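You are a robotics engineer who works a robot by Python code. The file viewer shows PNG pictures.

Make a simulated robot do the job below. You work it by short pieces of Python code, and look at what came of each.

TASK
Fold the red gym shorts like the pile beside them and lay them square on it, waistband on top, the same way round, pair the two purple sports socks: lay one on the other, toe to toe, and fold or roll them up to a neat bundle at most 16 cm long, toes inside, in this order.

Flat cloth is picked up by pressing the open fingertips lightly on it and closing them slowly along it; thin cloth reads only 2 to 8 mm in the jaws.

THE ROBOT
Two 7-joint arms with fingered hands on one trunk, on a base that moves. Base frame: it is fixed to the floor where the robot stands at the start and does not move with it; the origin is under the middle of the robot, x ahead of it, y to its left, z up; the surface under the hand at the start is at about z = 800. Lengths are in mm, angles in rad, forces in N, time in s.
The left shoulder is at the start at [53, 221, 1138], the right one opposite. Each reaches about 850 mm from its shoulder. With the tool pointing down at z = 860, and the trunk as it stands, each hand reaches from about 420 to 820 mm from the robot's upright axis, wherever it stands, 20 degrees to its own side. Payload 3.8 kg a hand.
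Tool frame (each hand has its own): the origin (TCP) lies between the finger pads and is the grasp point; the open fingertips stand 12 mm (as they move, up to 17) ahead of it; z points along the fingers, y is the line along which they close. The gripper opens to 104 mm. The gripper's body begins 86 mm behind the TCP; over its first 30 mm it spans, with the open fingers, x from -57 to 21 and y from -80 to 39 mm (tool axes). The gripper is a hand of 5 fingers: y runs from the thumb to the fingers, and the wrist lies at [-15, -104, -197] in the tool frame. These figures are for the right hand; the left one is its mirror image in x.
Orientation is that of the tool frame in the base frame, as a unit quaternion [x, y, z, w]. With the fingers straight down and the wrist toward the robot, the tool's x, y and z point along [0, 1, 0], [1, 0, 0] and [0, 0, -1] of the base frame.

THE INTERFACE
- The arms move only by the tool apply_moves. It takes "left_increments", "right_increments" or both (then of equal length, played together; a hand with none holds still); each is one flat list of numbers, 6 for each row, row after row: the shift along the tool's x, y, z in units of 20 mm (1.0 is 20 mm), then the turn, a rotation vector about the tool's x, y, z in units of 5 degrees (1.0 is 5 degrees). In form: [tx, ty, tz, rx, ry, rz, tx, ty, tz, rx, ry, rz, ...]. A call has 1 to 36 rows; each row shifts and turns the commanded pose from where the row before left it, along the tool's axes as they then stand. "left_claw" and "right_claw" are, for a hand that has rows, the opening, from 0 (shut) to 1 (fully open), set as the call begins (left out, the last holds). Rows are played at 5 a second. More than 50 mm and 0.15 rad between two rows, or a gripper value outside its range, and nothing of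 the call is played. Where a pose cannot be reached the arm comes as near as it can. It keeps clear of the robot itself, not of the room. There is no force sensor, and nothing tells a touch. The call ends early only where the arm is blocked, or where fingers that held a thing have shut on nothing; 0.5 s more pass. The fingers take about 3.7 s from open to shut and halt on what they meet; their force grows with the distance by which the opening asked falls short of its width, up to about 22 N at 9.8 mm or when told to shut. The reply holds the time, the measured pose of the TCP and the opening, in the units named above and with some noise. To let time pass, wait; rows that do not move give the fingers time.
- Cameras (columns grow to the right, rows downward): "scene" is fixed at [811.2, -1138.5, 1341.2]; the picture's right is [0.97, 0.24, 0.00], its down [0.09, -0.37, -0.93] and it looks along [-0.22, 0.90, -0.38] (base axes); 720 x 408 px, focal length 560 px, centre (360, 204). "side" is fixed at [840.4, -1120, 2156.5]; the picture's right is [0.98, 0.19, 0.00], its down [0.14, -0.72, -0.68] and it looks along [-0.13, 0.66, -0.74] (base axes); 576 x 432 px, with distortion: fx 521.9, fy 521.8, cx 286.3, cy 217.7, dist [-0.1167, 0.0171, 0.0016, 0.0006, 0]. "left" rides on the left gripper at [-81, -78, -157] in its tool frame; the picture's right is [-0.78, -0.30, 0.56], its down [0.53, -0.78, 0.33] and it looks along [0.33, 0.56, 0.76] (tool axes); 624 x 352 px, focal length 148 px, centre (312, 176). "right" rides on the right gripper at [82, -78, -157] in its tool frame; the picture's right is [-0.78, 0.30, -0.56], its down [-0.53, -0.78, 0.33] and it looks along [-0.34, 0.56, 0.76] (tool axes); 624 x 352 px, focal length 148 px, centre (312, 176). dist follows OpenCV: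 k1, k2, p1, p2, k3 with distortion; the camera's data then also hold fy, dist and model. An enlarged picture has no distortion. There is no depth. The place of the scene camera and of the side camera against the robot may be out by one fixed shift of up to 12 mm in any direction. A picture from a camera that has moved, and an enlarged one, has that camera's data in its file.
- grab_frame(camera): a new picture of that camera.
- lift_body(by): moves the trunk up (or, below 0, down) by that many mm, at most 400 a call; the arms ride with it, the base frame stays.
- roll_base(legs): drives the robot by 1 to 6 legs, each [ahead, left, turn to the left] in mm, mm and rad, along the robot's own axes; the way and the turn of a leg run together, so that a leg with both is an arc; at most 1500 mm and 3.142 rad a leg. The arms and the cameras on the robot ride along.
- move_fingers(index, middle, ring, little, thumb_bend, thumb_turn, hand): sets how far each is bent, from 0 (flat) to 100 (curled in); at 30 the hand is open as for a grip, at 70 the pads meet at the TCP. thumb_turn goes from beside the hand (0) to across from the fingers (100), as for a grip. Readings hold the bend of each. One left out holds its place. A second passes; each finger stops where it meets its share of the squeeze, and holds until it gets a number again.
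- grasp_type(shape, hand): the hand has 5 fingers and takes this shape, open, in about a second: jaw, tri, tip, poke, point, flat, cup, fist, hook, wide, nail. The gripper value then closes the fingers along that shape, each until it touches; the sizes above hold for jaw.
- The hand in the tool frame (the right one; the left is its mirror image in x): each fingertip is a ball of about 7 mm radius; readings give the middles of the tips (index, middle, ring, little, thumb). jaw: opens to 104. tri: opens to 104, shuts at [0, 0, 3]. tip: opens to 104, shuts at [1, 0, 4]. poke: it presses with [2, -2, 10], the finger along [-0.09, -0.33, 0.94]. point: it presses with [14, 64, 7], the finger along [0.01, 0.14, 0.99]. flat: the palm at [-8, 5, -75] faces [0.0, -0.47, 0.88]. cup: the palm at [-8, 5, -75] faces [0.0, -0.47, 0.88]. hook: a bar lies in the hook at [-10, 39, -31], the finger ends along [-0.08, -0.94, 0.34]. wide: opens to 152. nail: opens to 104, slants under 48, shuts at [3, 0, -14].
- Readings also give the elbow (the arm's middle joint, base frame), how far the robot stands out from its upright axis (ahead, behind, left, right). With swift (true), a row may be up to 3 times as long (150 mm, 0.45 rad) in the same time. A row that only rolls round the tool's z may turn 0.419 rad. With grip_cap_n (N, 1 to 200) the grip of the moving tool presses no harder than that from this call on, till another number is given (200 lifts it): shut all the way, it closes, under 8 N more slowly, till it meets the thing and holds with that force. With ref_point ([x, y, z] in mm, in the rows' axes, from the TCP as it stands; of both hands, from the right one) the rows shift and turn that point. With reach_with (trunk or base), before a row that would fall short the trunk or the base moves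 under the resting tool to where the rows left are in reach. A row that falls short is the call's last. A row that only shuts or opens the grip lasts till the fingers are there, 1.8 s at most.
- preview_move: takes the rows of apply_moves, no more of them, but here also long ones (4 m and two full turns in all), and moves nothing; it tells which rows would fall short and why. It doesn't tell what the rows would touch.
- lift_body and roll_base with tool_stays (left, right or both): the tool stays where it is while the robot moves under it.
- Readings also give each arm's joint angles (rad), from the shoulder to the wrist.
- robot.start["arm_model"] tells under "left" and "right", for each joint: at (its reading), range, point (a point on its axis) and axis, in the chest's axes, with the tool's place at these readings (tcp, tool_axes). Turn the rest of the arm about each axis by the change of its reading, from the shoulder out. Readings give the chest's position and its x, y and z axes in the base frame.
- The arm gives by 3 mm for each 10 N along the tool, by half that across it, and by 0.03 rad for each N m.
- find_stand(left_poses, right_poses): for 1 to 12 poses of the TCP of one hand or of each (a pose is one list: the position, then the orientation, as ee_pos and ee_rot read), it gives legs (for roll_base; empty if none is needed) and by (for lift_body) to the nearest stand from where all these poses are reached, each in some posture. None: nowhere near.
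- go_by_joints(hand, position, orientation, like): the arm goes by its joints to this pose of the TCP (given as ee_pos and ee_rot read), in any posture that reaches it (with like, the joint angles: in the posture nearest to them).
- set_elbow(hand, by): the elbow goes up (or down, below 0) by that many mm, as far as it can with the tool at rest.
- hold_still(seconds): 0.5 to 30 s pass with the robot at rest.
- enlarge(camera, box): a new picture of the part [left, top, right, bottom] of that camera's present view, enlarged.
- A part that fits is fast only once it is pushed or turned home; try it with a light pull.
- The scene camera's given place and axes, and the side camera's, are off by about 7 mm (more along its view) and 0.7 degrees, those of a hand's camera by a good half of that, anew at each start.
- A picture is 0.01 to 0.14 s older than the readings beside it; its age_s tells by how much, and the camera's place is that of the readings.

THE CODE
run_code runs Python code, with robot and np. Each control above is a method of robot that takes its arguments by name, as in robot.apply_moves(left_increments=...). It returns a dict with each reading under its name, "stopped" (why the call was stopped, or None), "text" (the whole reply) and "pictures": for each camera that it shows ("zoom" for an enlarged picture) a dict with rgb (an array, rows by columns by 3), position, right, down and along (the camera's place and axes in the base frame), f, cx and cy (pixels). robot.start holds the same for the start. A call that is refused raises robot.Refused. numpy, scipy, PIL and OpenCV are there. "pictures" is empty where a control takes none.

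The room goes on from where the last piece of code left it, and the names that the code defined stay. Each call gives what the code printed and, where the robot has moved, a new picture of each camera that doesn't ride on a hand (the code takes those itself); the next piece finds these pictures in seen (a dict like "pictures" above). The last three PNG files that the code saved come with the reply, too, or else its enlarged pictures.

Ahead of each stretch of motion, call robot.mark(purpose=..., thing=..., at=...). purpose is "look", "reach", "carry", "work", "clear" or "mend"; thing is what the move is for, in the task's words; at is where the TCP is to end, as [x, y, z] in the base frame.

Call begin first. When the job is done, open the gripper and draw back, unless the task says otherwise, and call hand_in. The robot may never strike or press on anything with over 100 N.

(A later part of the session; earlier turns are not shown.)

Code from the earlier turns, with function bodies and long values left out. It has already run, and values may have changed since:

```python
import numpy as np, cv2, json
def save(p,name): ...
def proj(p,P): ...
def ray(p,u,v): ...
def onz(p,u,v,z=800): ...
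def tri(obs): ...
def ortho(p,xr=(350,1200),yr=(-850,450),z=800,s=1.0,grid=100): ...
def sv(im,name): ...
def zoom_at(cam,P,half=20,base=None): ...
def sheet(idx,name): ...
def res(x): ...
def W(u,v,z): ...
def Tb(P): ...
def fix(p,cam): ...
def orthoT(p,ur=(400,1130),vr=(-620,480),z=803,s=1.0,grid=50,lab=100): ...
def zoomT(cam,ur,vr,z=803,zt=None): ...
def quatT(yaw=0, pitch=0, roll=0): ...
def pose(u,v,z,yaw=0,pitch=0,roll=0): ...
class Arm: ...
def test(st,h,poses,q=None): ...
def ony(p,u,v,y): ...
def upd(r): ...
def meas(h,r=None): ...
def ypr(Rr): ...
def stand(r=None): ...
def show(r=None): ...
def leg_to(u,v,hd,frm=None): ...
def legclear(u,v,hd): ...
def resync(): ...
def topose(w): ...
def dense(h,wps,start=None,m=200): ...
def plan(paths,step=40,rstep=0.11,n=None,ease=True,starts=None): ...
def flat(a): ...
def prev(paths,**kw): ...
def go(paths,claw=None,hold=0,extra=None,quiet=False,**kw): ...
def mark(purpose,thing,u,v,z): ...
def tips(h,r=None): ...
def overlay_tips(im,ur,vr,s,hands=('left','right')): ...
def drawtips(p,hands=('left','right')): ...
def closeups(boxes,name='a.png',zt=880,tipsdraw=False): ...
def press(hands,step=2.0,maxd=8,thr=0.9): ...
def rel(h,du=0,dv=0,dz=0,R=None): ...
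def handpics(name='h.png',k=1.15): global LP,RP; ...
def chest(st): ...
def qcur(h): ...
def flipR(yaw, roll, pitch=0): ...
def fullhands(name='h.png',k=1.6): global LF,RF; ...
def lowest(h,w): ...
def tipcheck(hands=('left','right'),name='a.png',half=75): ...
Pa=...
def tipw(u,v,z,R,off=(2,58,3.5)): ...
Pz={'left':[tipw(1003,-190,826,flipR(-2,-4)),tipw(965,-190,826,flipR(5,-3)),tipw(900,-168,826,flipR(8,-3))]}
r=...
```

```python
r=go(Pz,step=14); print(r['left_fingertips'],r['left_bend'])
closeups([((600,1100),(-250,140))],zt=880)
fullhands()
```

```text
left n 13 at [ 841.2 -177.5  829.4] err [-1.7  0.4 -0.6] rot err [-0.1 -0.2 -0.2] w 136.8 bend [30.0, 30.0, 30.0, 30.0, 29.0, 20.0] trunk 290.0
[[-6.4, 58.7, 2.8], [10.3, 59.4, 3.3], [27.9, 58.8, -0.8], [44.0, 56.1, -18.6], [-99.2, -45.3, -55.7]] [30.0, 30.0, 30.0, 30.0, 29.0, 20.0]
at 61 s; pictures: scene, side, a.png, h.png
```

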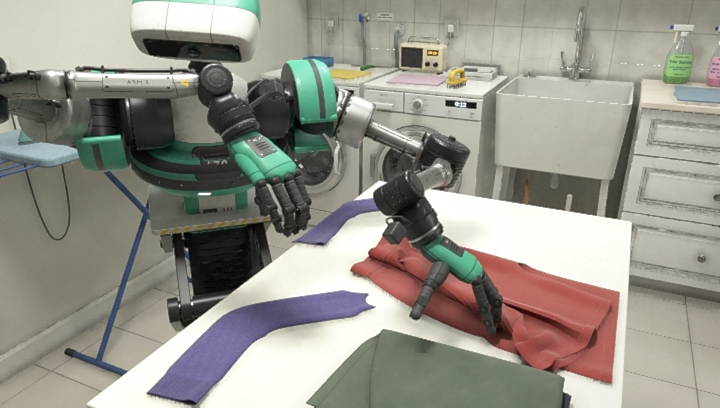

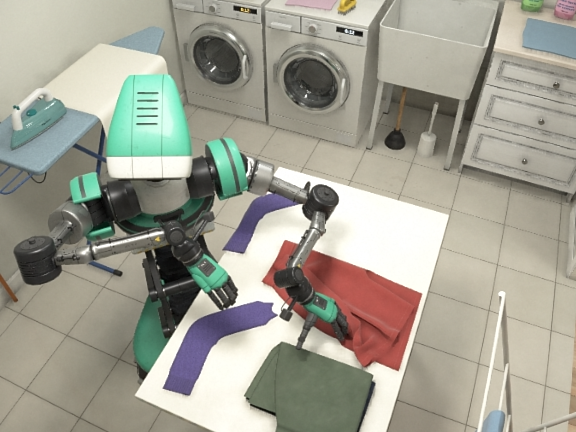

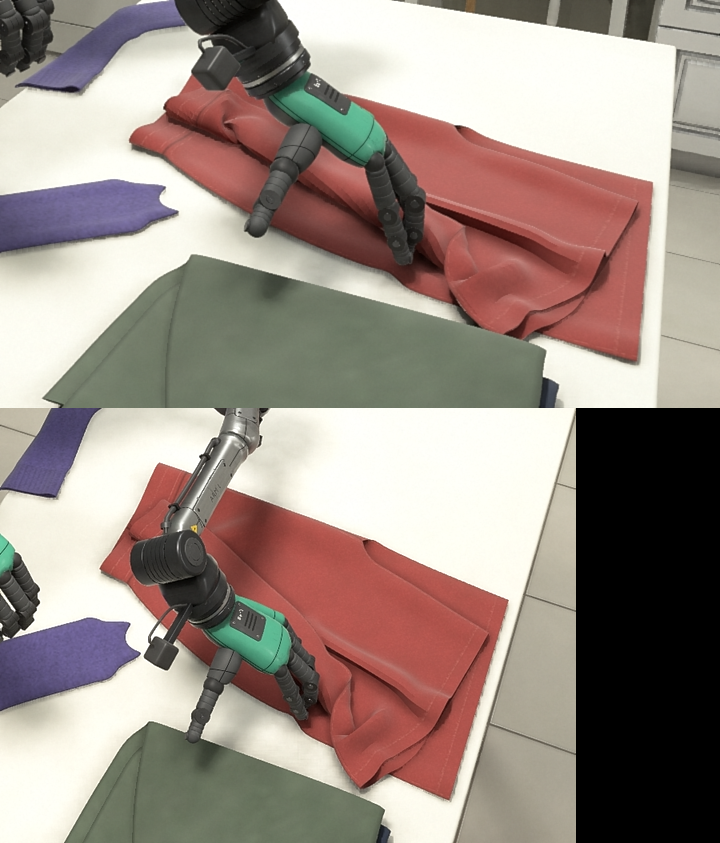

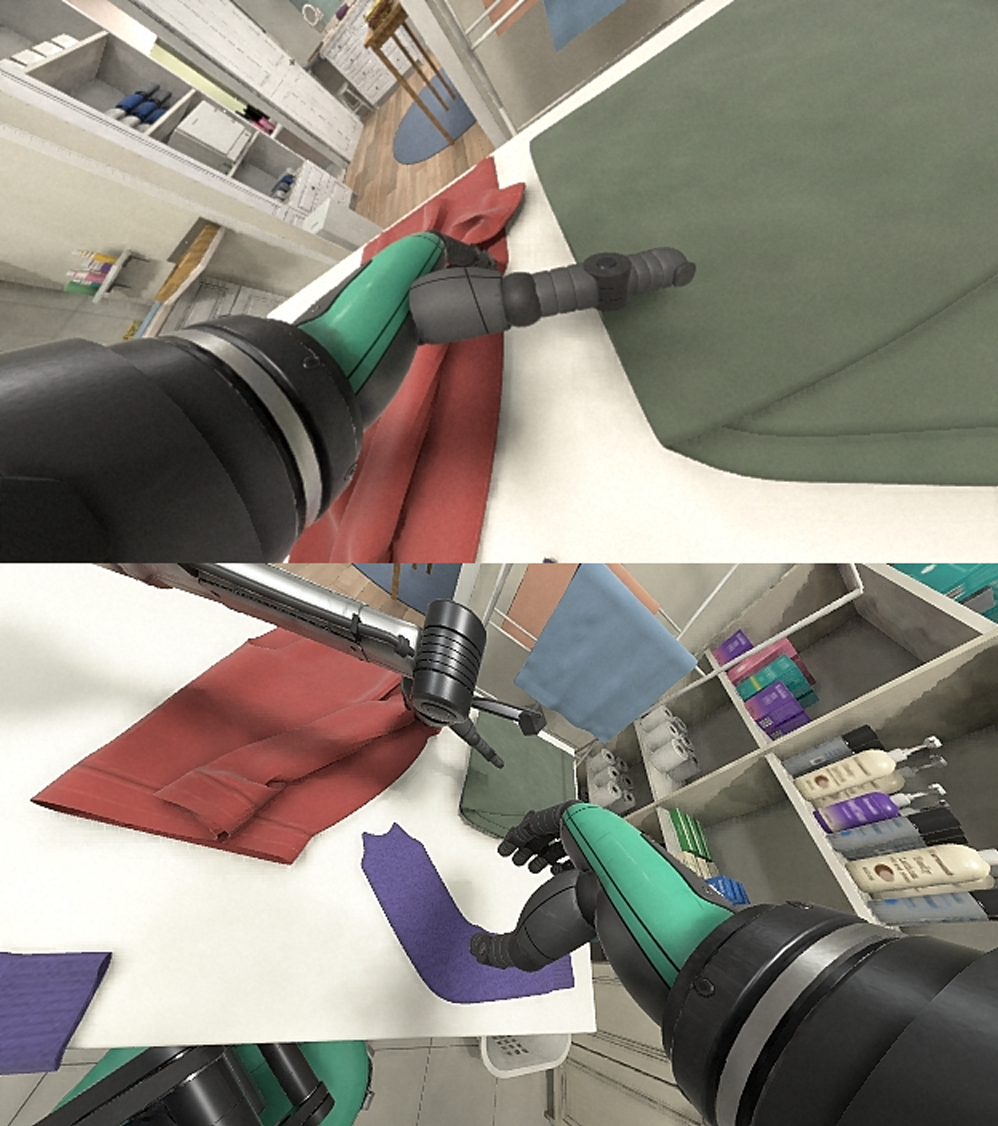

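```python
RO=(-2,47,3.5)
Pa={'left':[(865,-180,880,flipR(0,0)),(940,-200,930,flipR(-10,0)),(990,-215,930,flipR(-15,0))],
    'right':[(600,-120,950,flipR(25,3)),tipw(655,70,865,flipR(62,0),RO),tipw(655,72,817,flipR(65,0),RO)]}
Pb={'right':[tipw(652,0,817,flipR(68,0),RO),tipw(648,-62,818,flipR(70,0),RO)]}
s=stand(); st=(s[0],s[1],s[2],0); test(st,'right',Pa['right']+Pb['right'],qcur('right'))
r=prev(Pa,step=35)
```

```text
right [600, -120, 950] err 0 0.00 q [ 2.07  0.23 -1.6   1.97  1.49 -0.9   0.65] marg 0.55 j4 sw 394 elb [ 295. -435. 1161.] wr [ 512. -188. 1144.]
right [np.float64(631.1689413633453), np.float64(29.44040626120221), np.float64(868.5)] err 0 0.00 q [ 1.82 -0.27 -1.63  1.51  1.67 -0.86 -0.12] marg 0.13 j2 sw 493 elb [ 392. -328. 1088.] wr [ 595.  -70. 1066.]
right [np.float64(633.3243261241139), np.float64(30.248770532758833), np.float64(820.5)] err 0 0.00 q [ 1.7  -0.29 -1.69  1.45  1.63 -0.83 -0.23] marg 0.11 j2 sw 504 elb [ 393. -322. 1053.] wr [ 603.  -71. 1018.]
right [np.float64(632.5391224003188), np.float64(-42.82842797780719), np.float64(820.5)] err 0 0.00 q [ 1.65 -0.11 -1.63  1.51  1.7  -0.91 -0.44] marg 0.30 j2 sw 493 elb [ 367. -369. 1040.] wr [ 607. -145. 1018.]
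right [np.float64(630.0456680221218), np.float64(-105.48151289028635), np.float64(821.5)] err 0 0.00 q [ 1.62  0.03 -1.58  1.53  1.76 -1.   -0.62] marg 0.44 j2 sw 489 elb [ 341. -401. 1031.] wr [ 608. -209. 1019.]
16 rows: every row is in reach
left fingertips at the last pose, as now bent (base frame): [[973.0, -448.0, 926.0], [980.0, -432.0, 925.0], [988.0, -417.0, 929.0], [993.0, -402.0, 948.0], [837.0, -484.0, 985.0]]
right fingertips at the last pose, as now bent (base frame): [[645.0, -67.0, 816.0], [658.0, -76.0, 817.0], [672.0, -86.0, 821.0], [684.0, -94.0, 833.0], [601.0, -134.0, 818.0]]
at 61 s; pictures: scene, side
```

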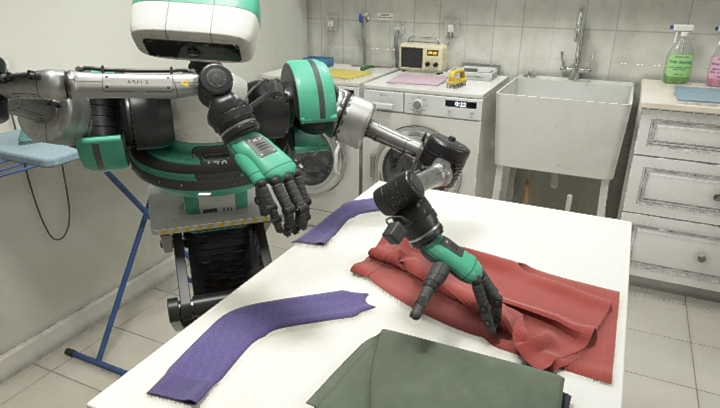

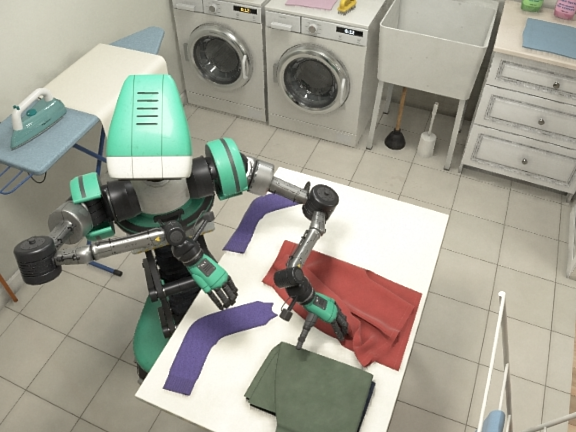

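```python
RO=(-2,39,3.5)
mark('mend','red gym shorts',635,-100,821)
r=upd(robot.move_fingers(hand='right',thumb_turn=30,thumb_bend=30))
Pa={'left':[(865,-180,880,flipR(0,0)),(940,-200,935,flipR(-10,0)),(990,-215,940,flipR(-15,0))],
    'right':[(600,-120,950,flipR(25,3)),tipw(655,64,868,flipR(62,0),RO),tipw(655,68,817,flipR(65,0),RO)]}
r=go(Pa,step=35,claw={'left':0.45}); print(r['right_fingertips'])
Pb={'right':[tipw(652,0,817,flipR(68,0),RO),tipw(648,-62,819,flipR(70,0),RO)]}
if tips('right')[4][2]>835:
    r=go(Pb,step=15)
closeups([((600,1100),(-250,140))],zt=880)
fullhands()
```

```text
left n 16 at [ 989.  -213.8  939.5] err [-1.   1.2 -0.5] rot err [-0.  -0.2  0.1] w 47.6 bend [52.0, 52.0, 52.0, 52.0, 52.0, 100.0] trunk 290.0
right n 16 at [635.1  35.6 820.2] err [-1.6  2.1 -0.3] rot err [-0.1  0.   0.2] w 115.6 bend [45.0, 45.0, 45.0, 45.0, 29.0, 30.0] trunk 290.0
[[4.9, 38.7, 4.0], [-11.2, 40.4, 3.4], [-28.0, 40.4, -0.1], [-43.5, 41.2, -11.6], [92.0, -47.2, -41.9]]
right n 11 at [631.7 -96.6 822.6] err [-1.1  1.4  0.1] rot err [ 0.1 -0.2 -0.2] w 115.4 bend [45.0, 45.0, 45.0, 45.0, 29.0, 30.0] trunk 290.0
at 68 s; pictures: scene, side, a.png, h.png
```

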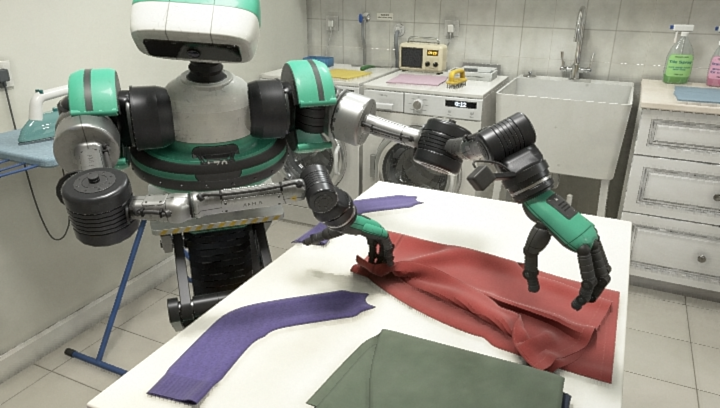

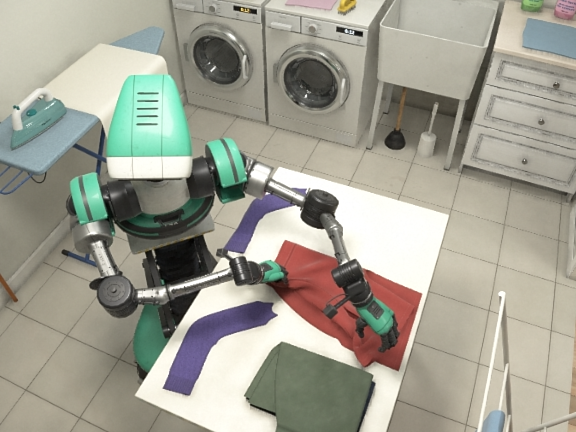

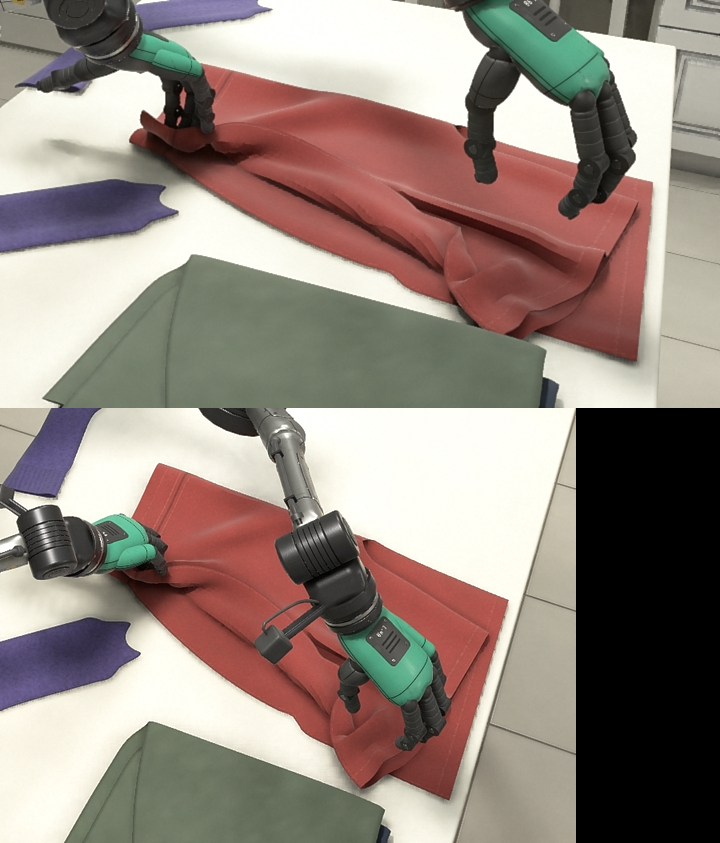

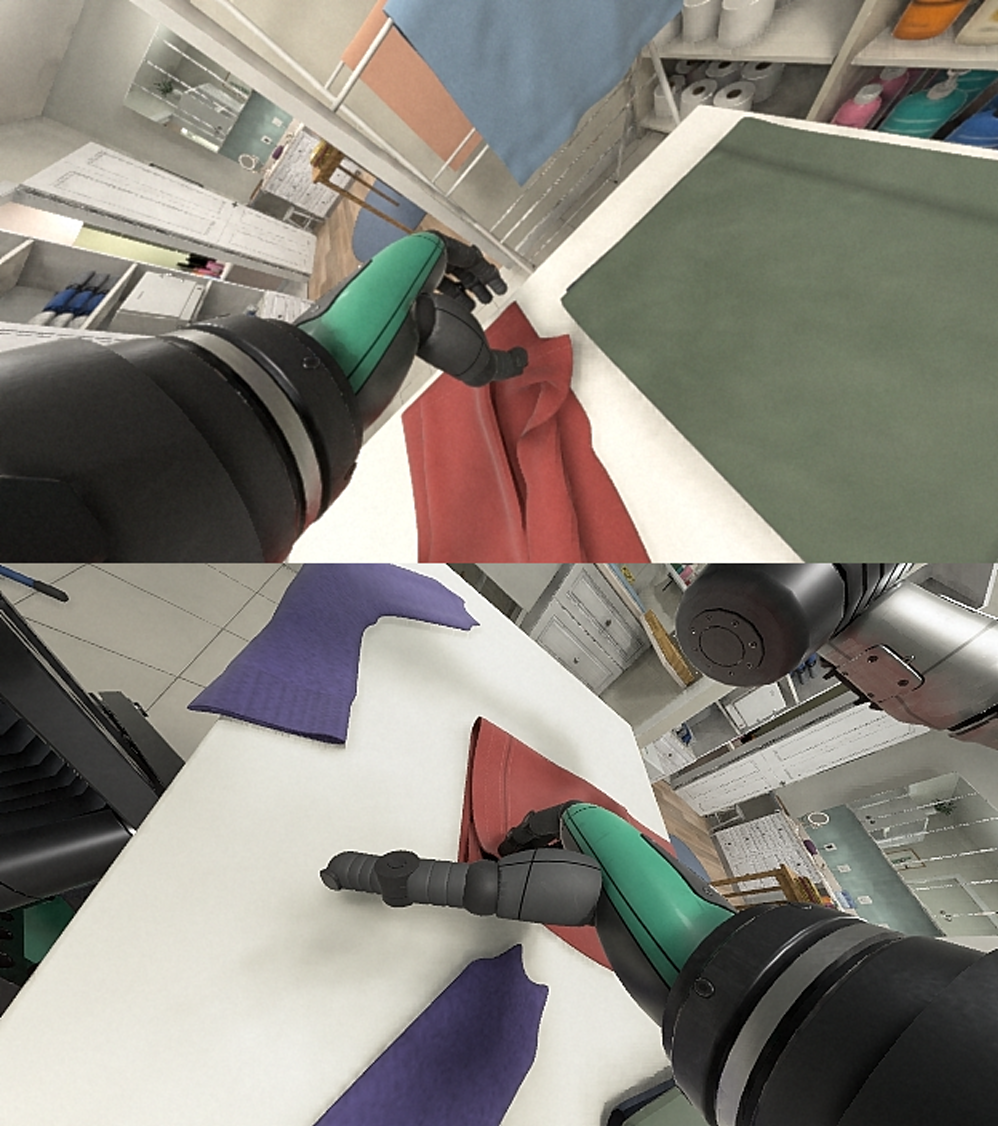

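```python
ur,vr=(820,1110),(-270,20)
pl=zoomT('left',ur,vr,800,850); ps=zoomT('scene',ur,vr,800,850); pd=zoomT('side',ur,vr,800,850)
sv(np.hstack([orthoT(p,ur,vr,z=812,s=1.7,grid=25,lab=50) for p in(pl,ps,pd)]),'o1.png')
sv(np.vstack([cv2.resize(pl['rgb'],(1080,609),interpolation=cv2.INTER_CUBIC),cv2.resize(ps['rgb'],(1080,612),interpolation=cv2.INTER_CUBIC)]),'h.png')
closeups([((590,800),(-150,60))],zt=850)
```

```text
at 68 s; pictures: o1.png, h.png, a.png
```

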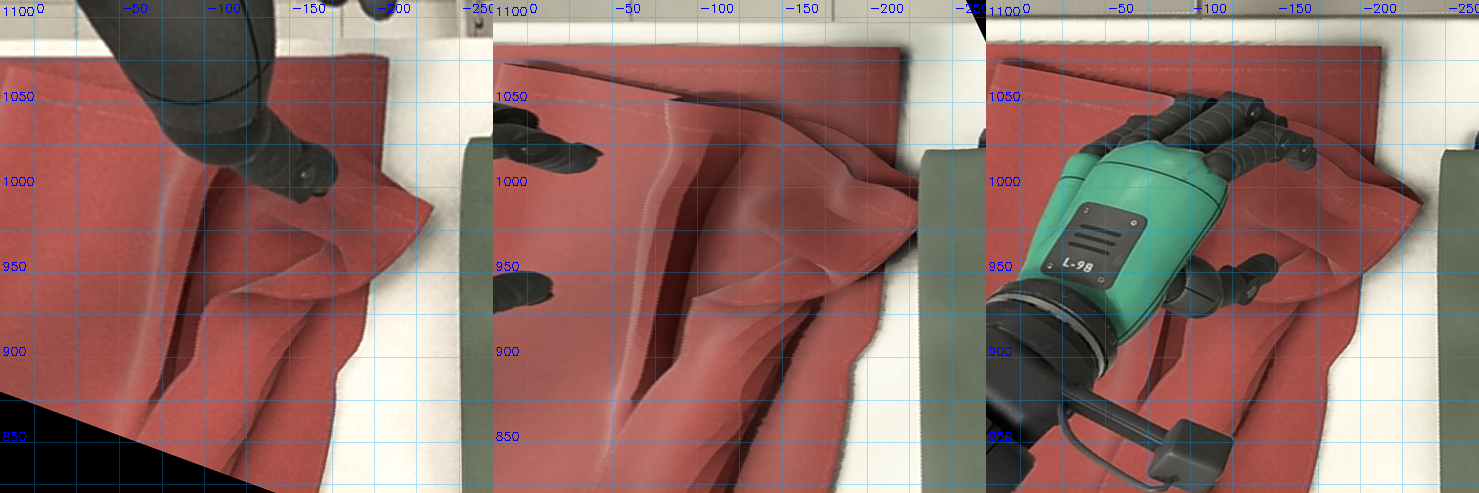

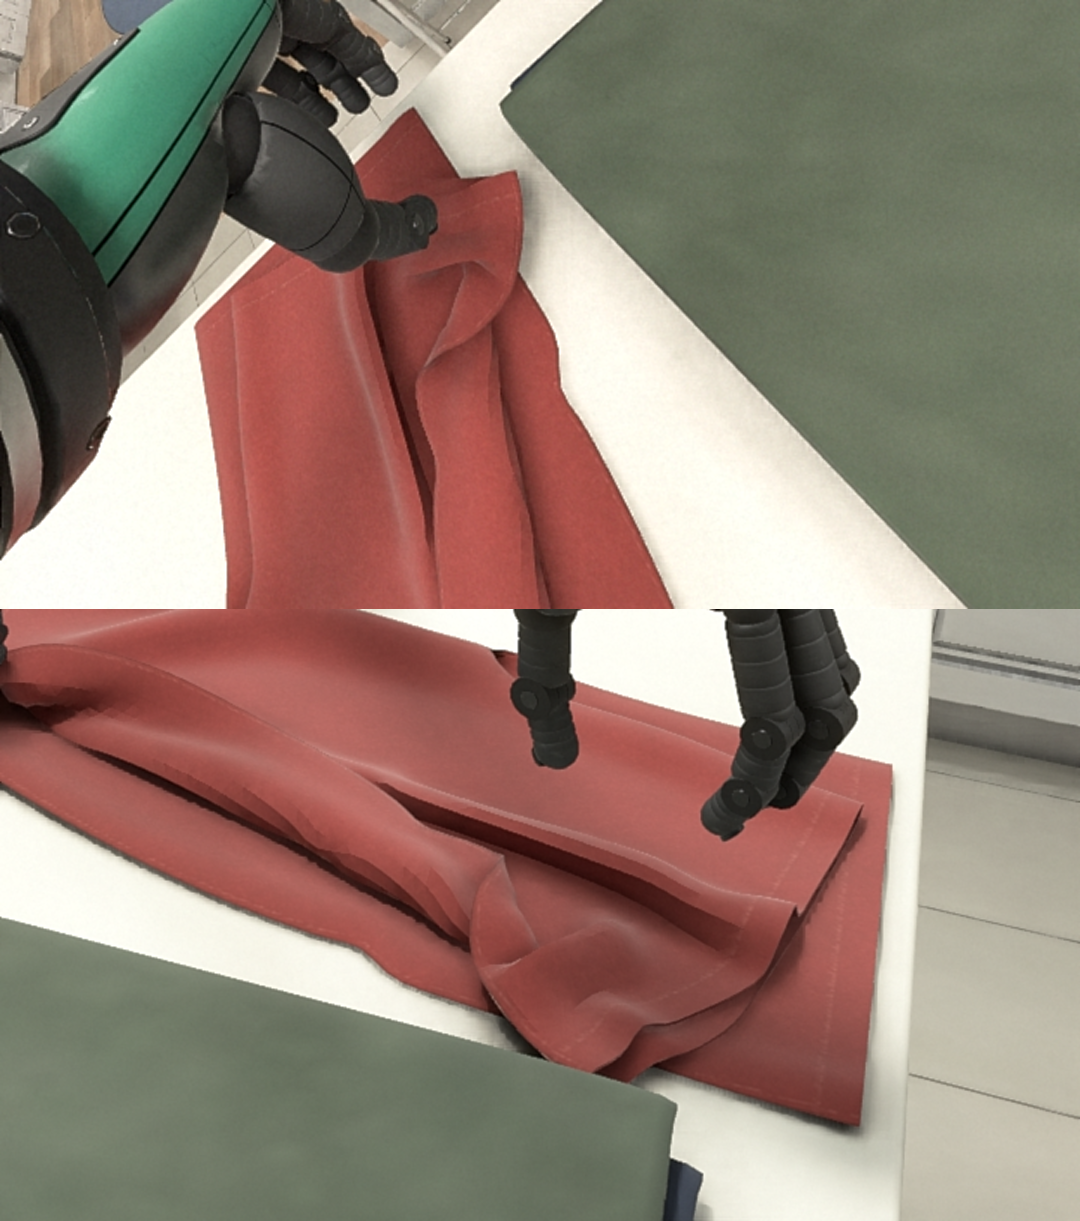

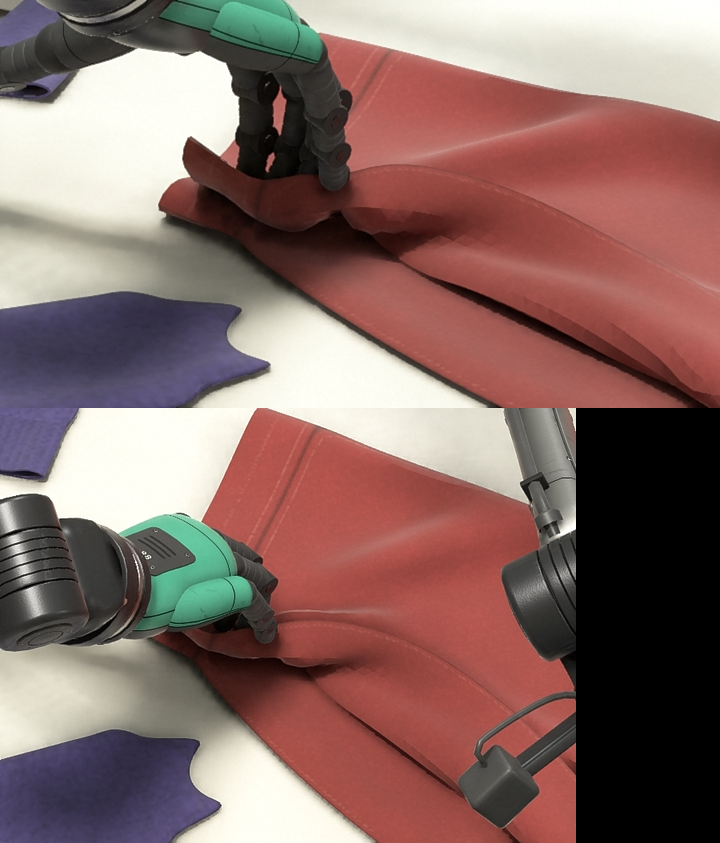

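```python
mark('mend','red gym shorts',985,-220,822)
r=upd(robot.grasp_type(shape='poke',hand='left')); print(r['left_fingertips'],r['left_bend'])
PK=(-2,-2,3)   # centre of the poking tip
Pa={'left':[tipw(983,-217,880,flipR(-15,0),PK),tipw(983,-217,836,flipR(-15,0),PK)],'right':[tipw(644,-68,815,flipR(70,0),RO),tipw(641,-70,811,flipR(70,0),RO)]}
r=go(Pa,step=16); print(r['left_fingertips'],r['left_bend']); print(Tb(tips('left')).round())
closeups([((930,1090),(-260,-140)),((590,800),(-150,60))],zt=850)
ur,vr=(900,1110),(-270,-60)
pl=zoomT('left',ur,vr,800,850); pd=zoomT('side',ur,vr,800,850)
sv(np.hstack([overlay_tips(orthoT(p,ur,vr,z=810,s=2.5,grid=25,lab=50),ur,vr,2.5,('left',)) for p in(pl,pd)]),'o1.png')
```

```text
[[-1.6, 3.3, 3.4], [8.5, -4.0, -44.2], [25.5, -7.9, -51.4], [37.9, -7.6, -55.1], [-10.6, 1.6, -38.6]] [70.0, 91.0, 93.0, 92.0, 100.0, 94.0]
left n 9 at [ 984.9 -214.9  838.1] err [-0.5  0.7 -0.9] rot err [-0.1 -0.2  0.2] w 0.0 bend [71.0, 93.0, 95.0, 96.0, 100.0, 100.0] trunk 290.0
right n 9 at [ 625.  -104.5  815.2] err [-0.8  1.4  0.7] rot err [ 0.1 -0.2 -0.2] w 115.8 bend [45.0, 45.0, 45.0, 45.0, 34.0, 30.0] trunk 290.0
[[-1.5, -1.2, 2.9], [9.0, -3.6, -46.6], [24.8, -7.6, -55.5], [37.3, -7.7, -62.1], [-5.9, -5.1, -41.3]] [71.0, 93.0, 95.0, 96.0, 100.0, 100.0]
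[[ 983. -216.  835.]
 [ 984. -205.  885.]
 [ 984. -189.  894.]
 [ 987. -177.  900.]
 [ 978. -219.  879.]]
at 72 s; pictures: scene, side, a.png, o1.png
```

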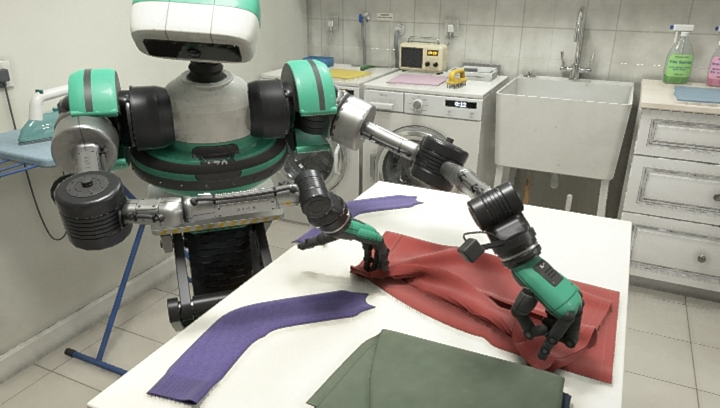

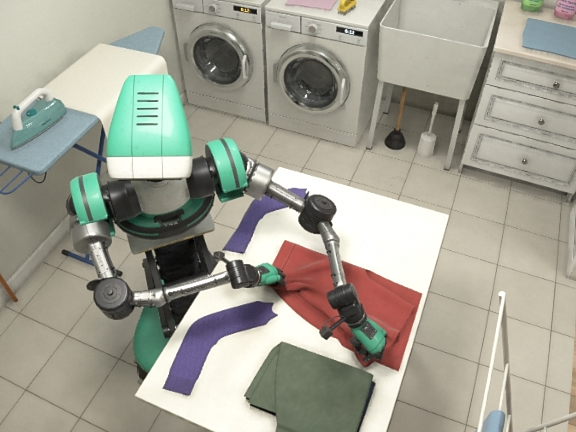

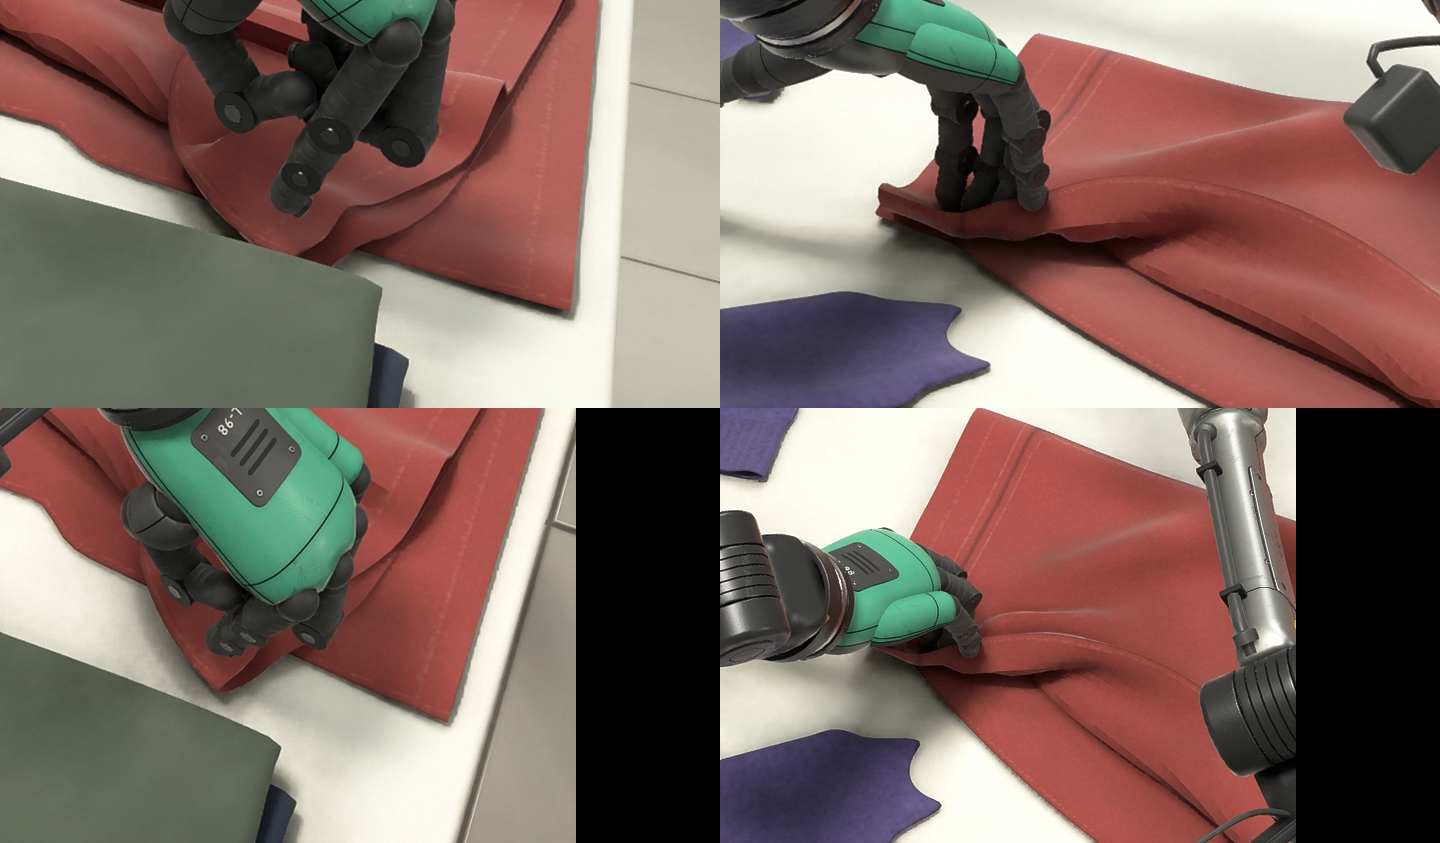

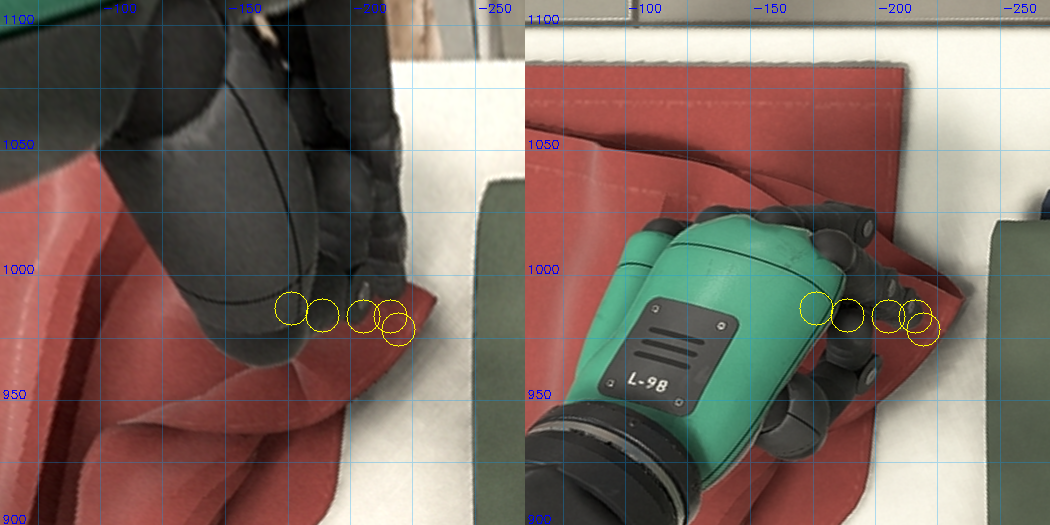

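```python
r=go({'left':[rel('left',0,0,-19)]},n=3)
press(['left'],step=2.5,maxd=7.5,thr=0.9)
mark('mend','red gym shorts',1068,-215,816)
r=go({'left':[rel('left',42,-8,0,flipR(-18,0)),rel('left',84,0,0,flipR(-22,0))]},step=9)
closeups([((600,1100),(-250,140))],zt=880)
fullhands()
```

```text
left n 3 at [ 984.1 -214.7  819.1] err [-1.3  0.9 -0.9] rot err [-0.2 -0.2  0.3] w 0.0 bend [71.0, 93.0, 95.0, 96.0, 100.0, 100.0] trunk 290.0
left z 816.6 give 0.0 rot [-0.2 -0.2  0.3] w 0.0 [71.0, 93.0, 95.0, 96.0, 100.0, 100.0]
left z 815.1 give 1.0 rot [-0.2 -0.3  0.3] w 0.0 [71.0, 93.0, 95.0, 96.0, 100.0, 100.0]
left n 12 at [1067.3 -215.7  815.8] err [-2.2 -0.1  0.8] rot err [-0.2  0.   0.1] w 0.0 bend [71.0, 93.0, 95.0, 96.0, 100.0, 100.0] trunk 290.0
at 77 s; pictures: scene, side, a.png, h.png
```

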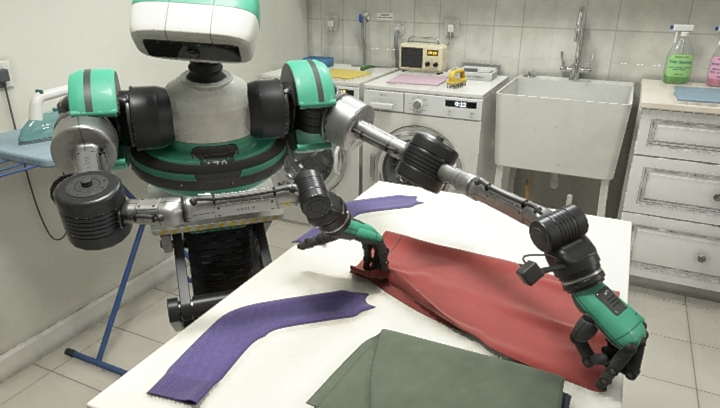

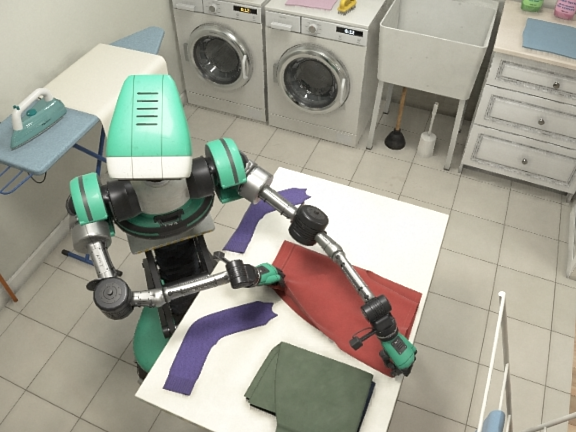

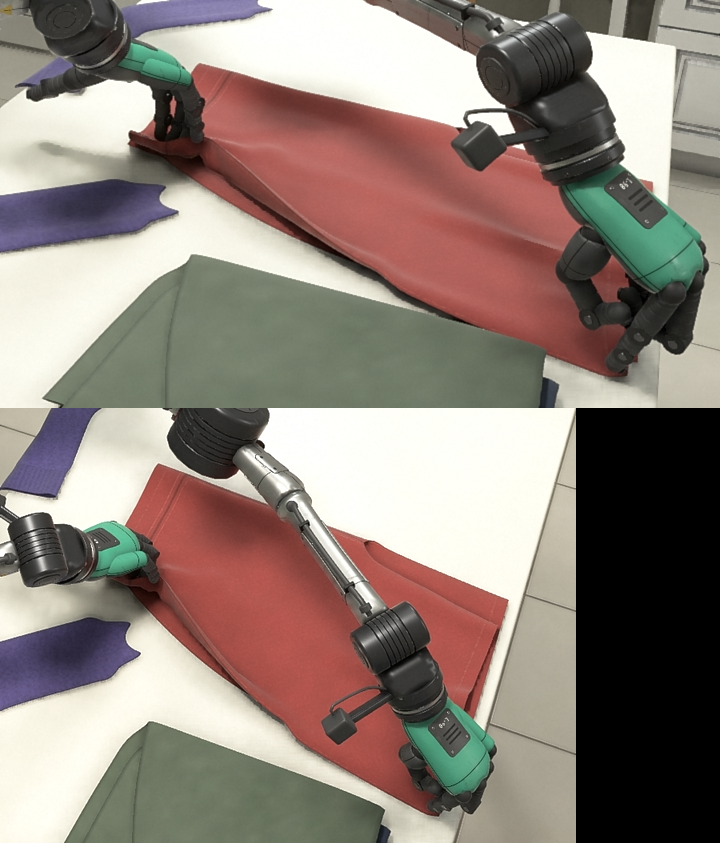

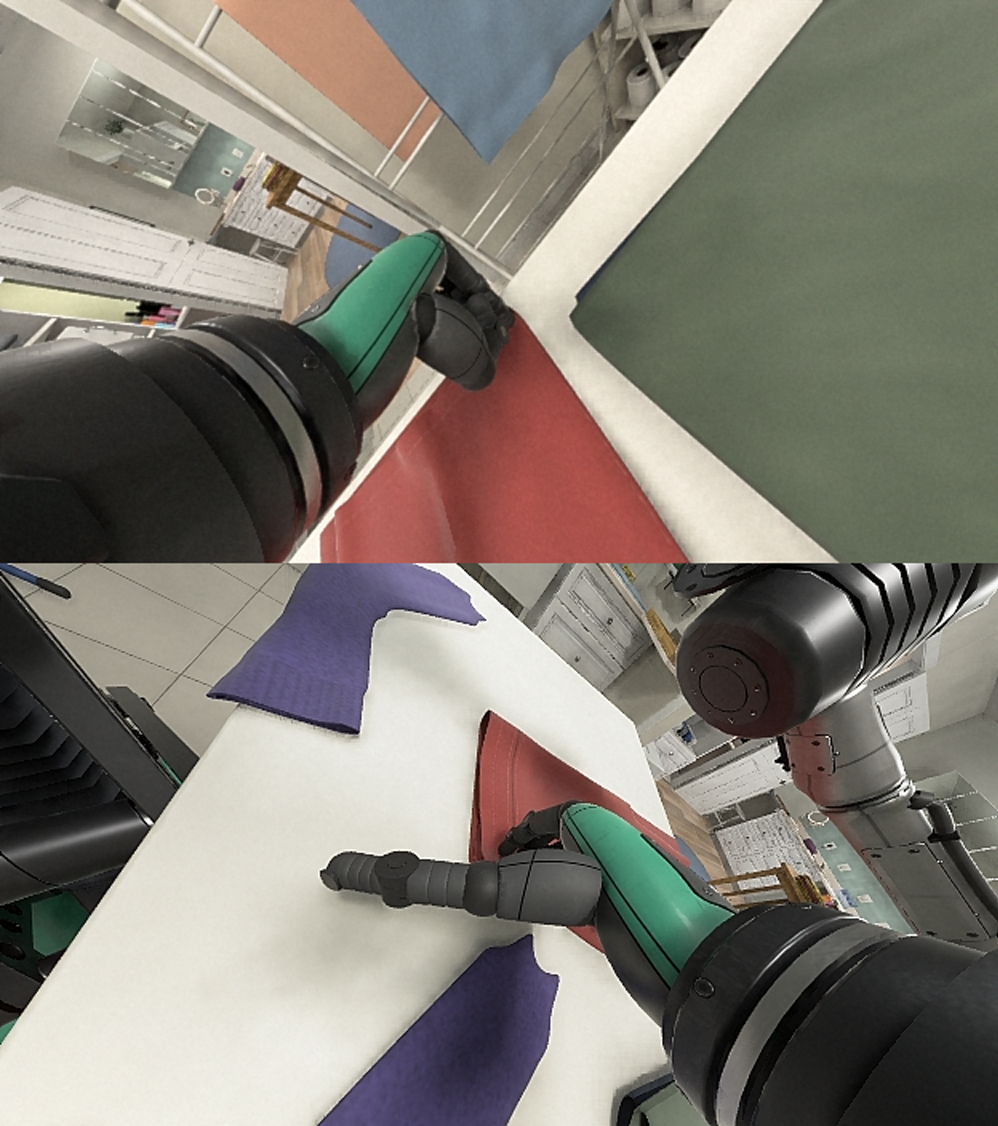

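```python
mark('clear','red gym shorts',850,60,1000)
r=go({'left':[rel('left',-3,2,35),(1020,-150,920,flipR(-20,0))],'right':[rel('right',-1,-8,14),(610,-135,900,flipR(62,0))]},step=25,claw={'right':0.45})
r=upd(robot.grasp_type(shape='jaw',hand='left'))
r=go({'left':[(930,-20,990,flipR(-15,0)),(820,130,1020,flipR(-10,0))],'right':[(600,-170,940,flipR(55,0)),(600,-190,960,flipR(50,0))]},step=40,claw={'left':0.45})
show()
closeups([((600,1100),(-250,140))],zt=880)
ur,vr=(570,1110),(-260,160)
sv(np.hstack([orthoT(zoomT(c,ur,vr),ur,vr,z=810,s=1.15) for c in('side','scene','left')]),'o1.png')
fullhands()
```

```text
left n 8 at [1019.  -149.1  918.5] err [-1.   0.9 -1.5] rot err [-0.2 -0.1 -0.1] w 0.0 bend [71.0, 93.0, 95.0, 96.0, 100.0, 100.0] trunk 290.0
right n 8 at [ 608.4 -134.1  900.4] err [-1.6  0.9  0.4] rot err [-0.2  0.3  0. ] w 46.5 bend [52.0, 52.0, 52.0, 52.0, 52.0, 100.0] trunk 290.0
left n 12 at [ 817.4  130.5 1019. ] err [-2.6  0.5 -1. ] rot err [ 0.  -0.2  0.1] w 46.1 bend [52.0, 52.0, 52.0, 52.0, 53.0, 100.0] trunk 290.0
right n 12 at [ 598.4 -188.3  960.4] err [-1.6  1.7  0.4] rot err [-0.1 -0.2  0. ] w 46.5 bend [52.0, 52.0, 52.0, 52.0, 52.0, 100.0] trunk 290.0
t 83.1 stand [229.4  -2.7 -45.1] trunk [-167.0, 290.0] chest [240.9, -78.9, 1090.0]
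left [ 817.4  130.5 1019. ] ypr [-9.9  0.2  0. ] w 46.1 q [ 1.47  2.33 -0.94  2.27  1.59 -1.2   0.7 ] elb [ 478.  383. 1156.]
right [ 598.4 -188.3  960.4] ypr [50.   0.1 -0.2] w 46.5 q [ 1.79  0.33 -1.35  1.81  1.73 -1.15 -0.19] elb [ 278. -460. 1087.]
at 83 s; pictures: scene, side, a.png, o1.png, h.png
```

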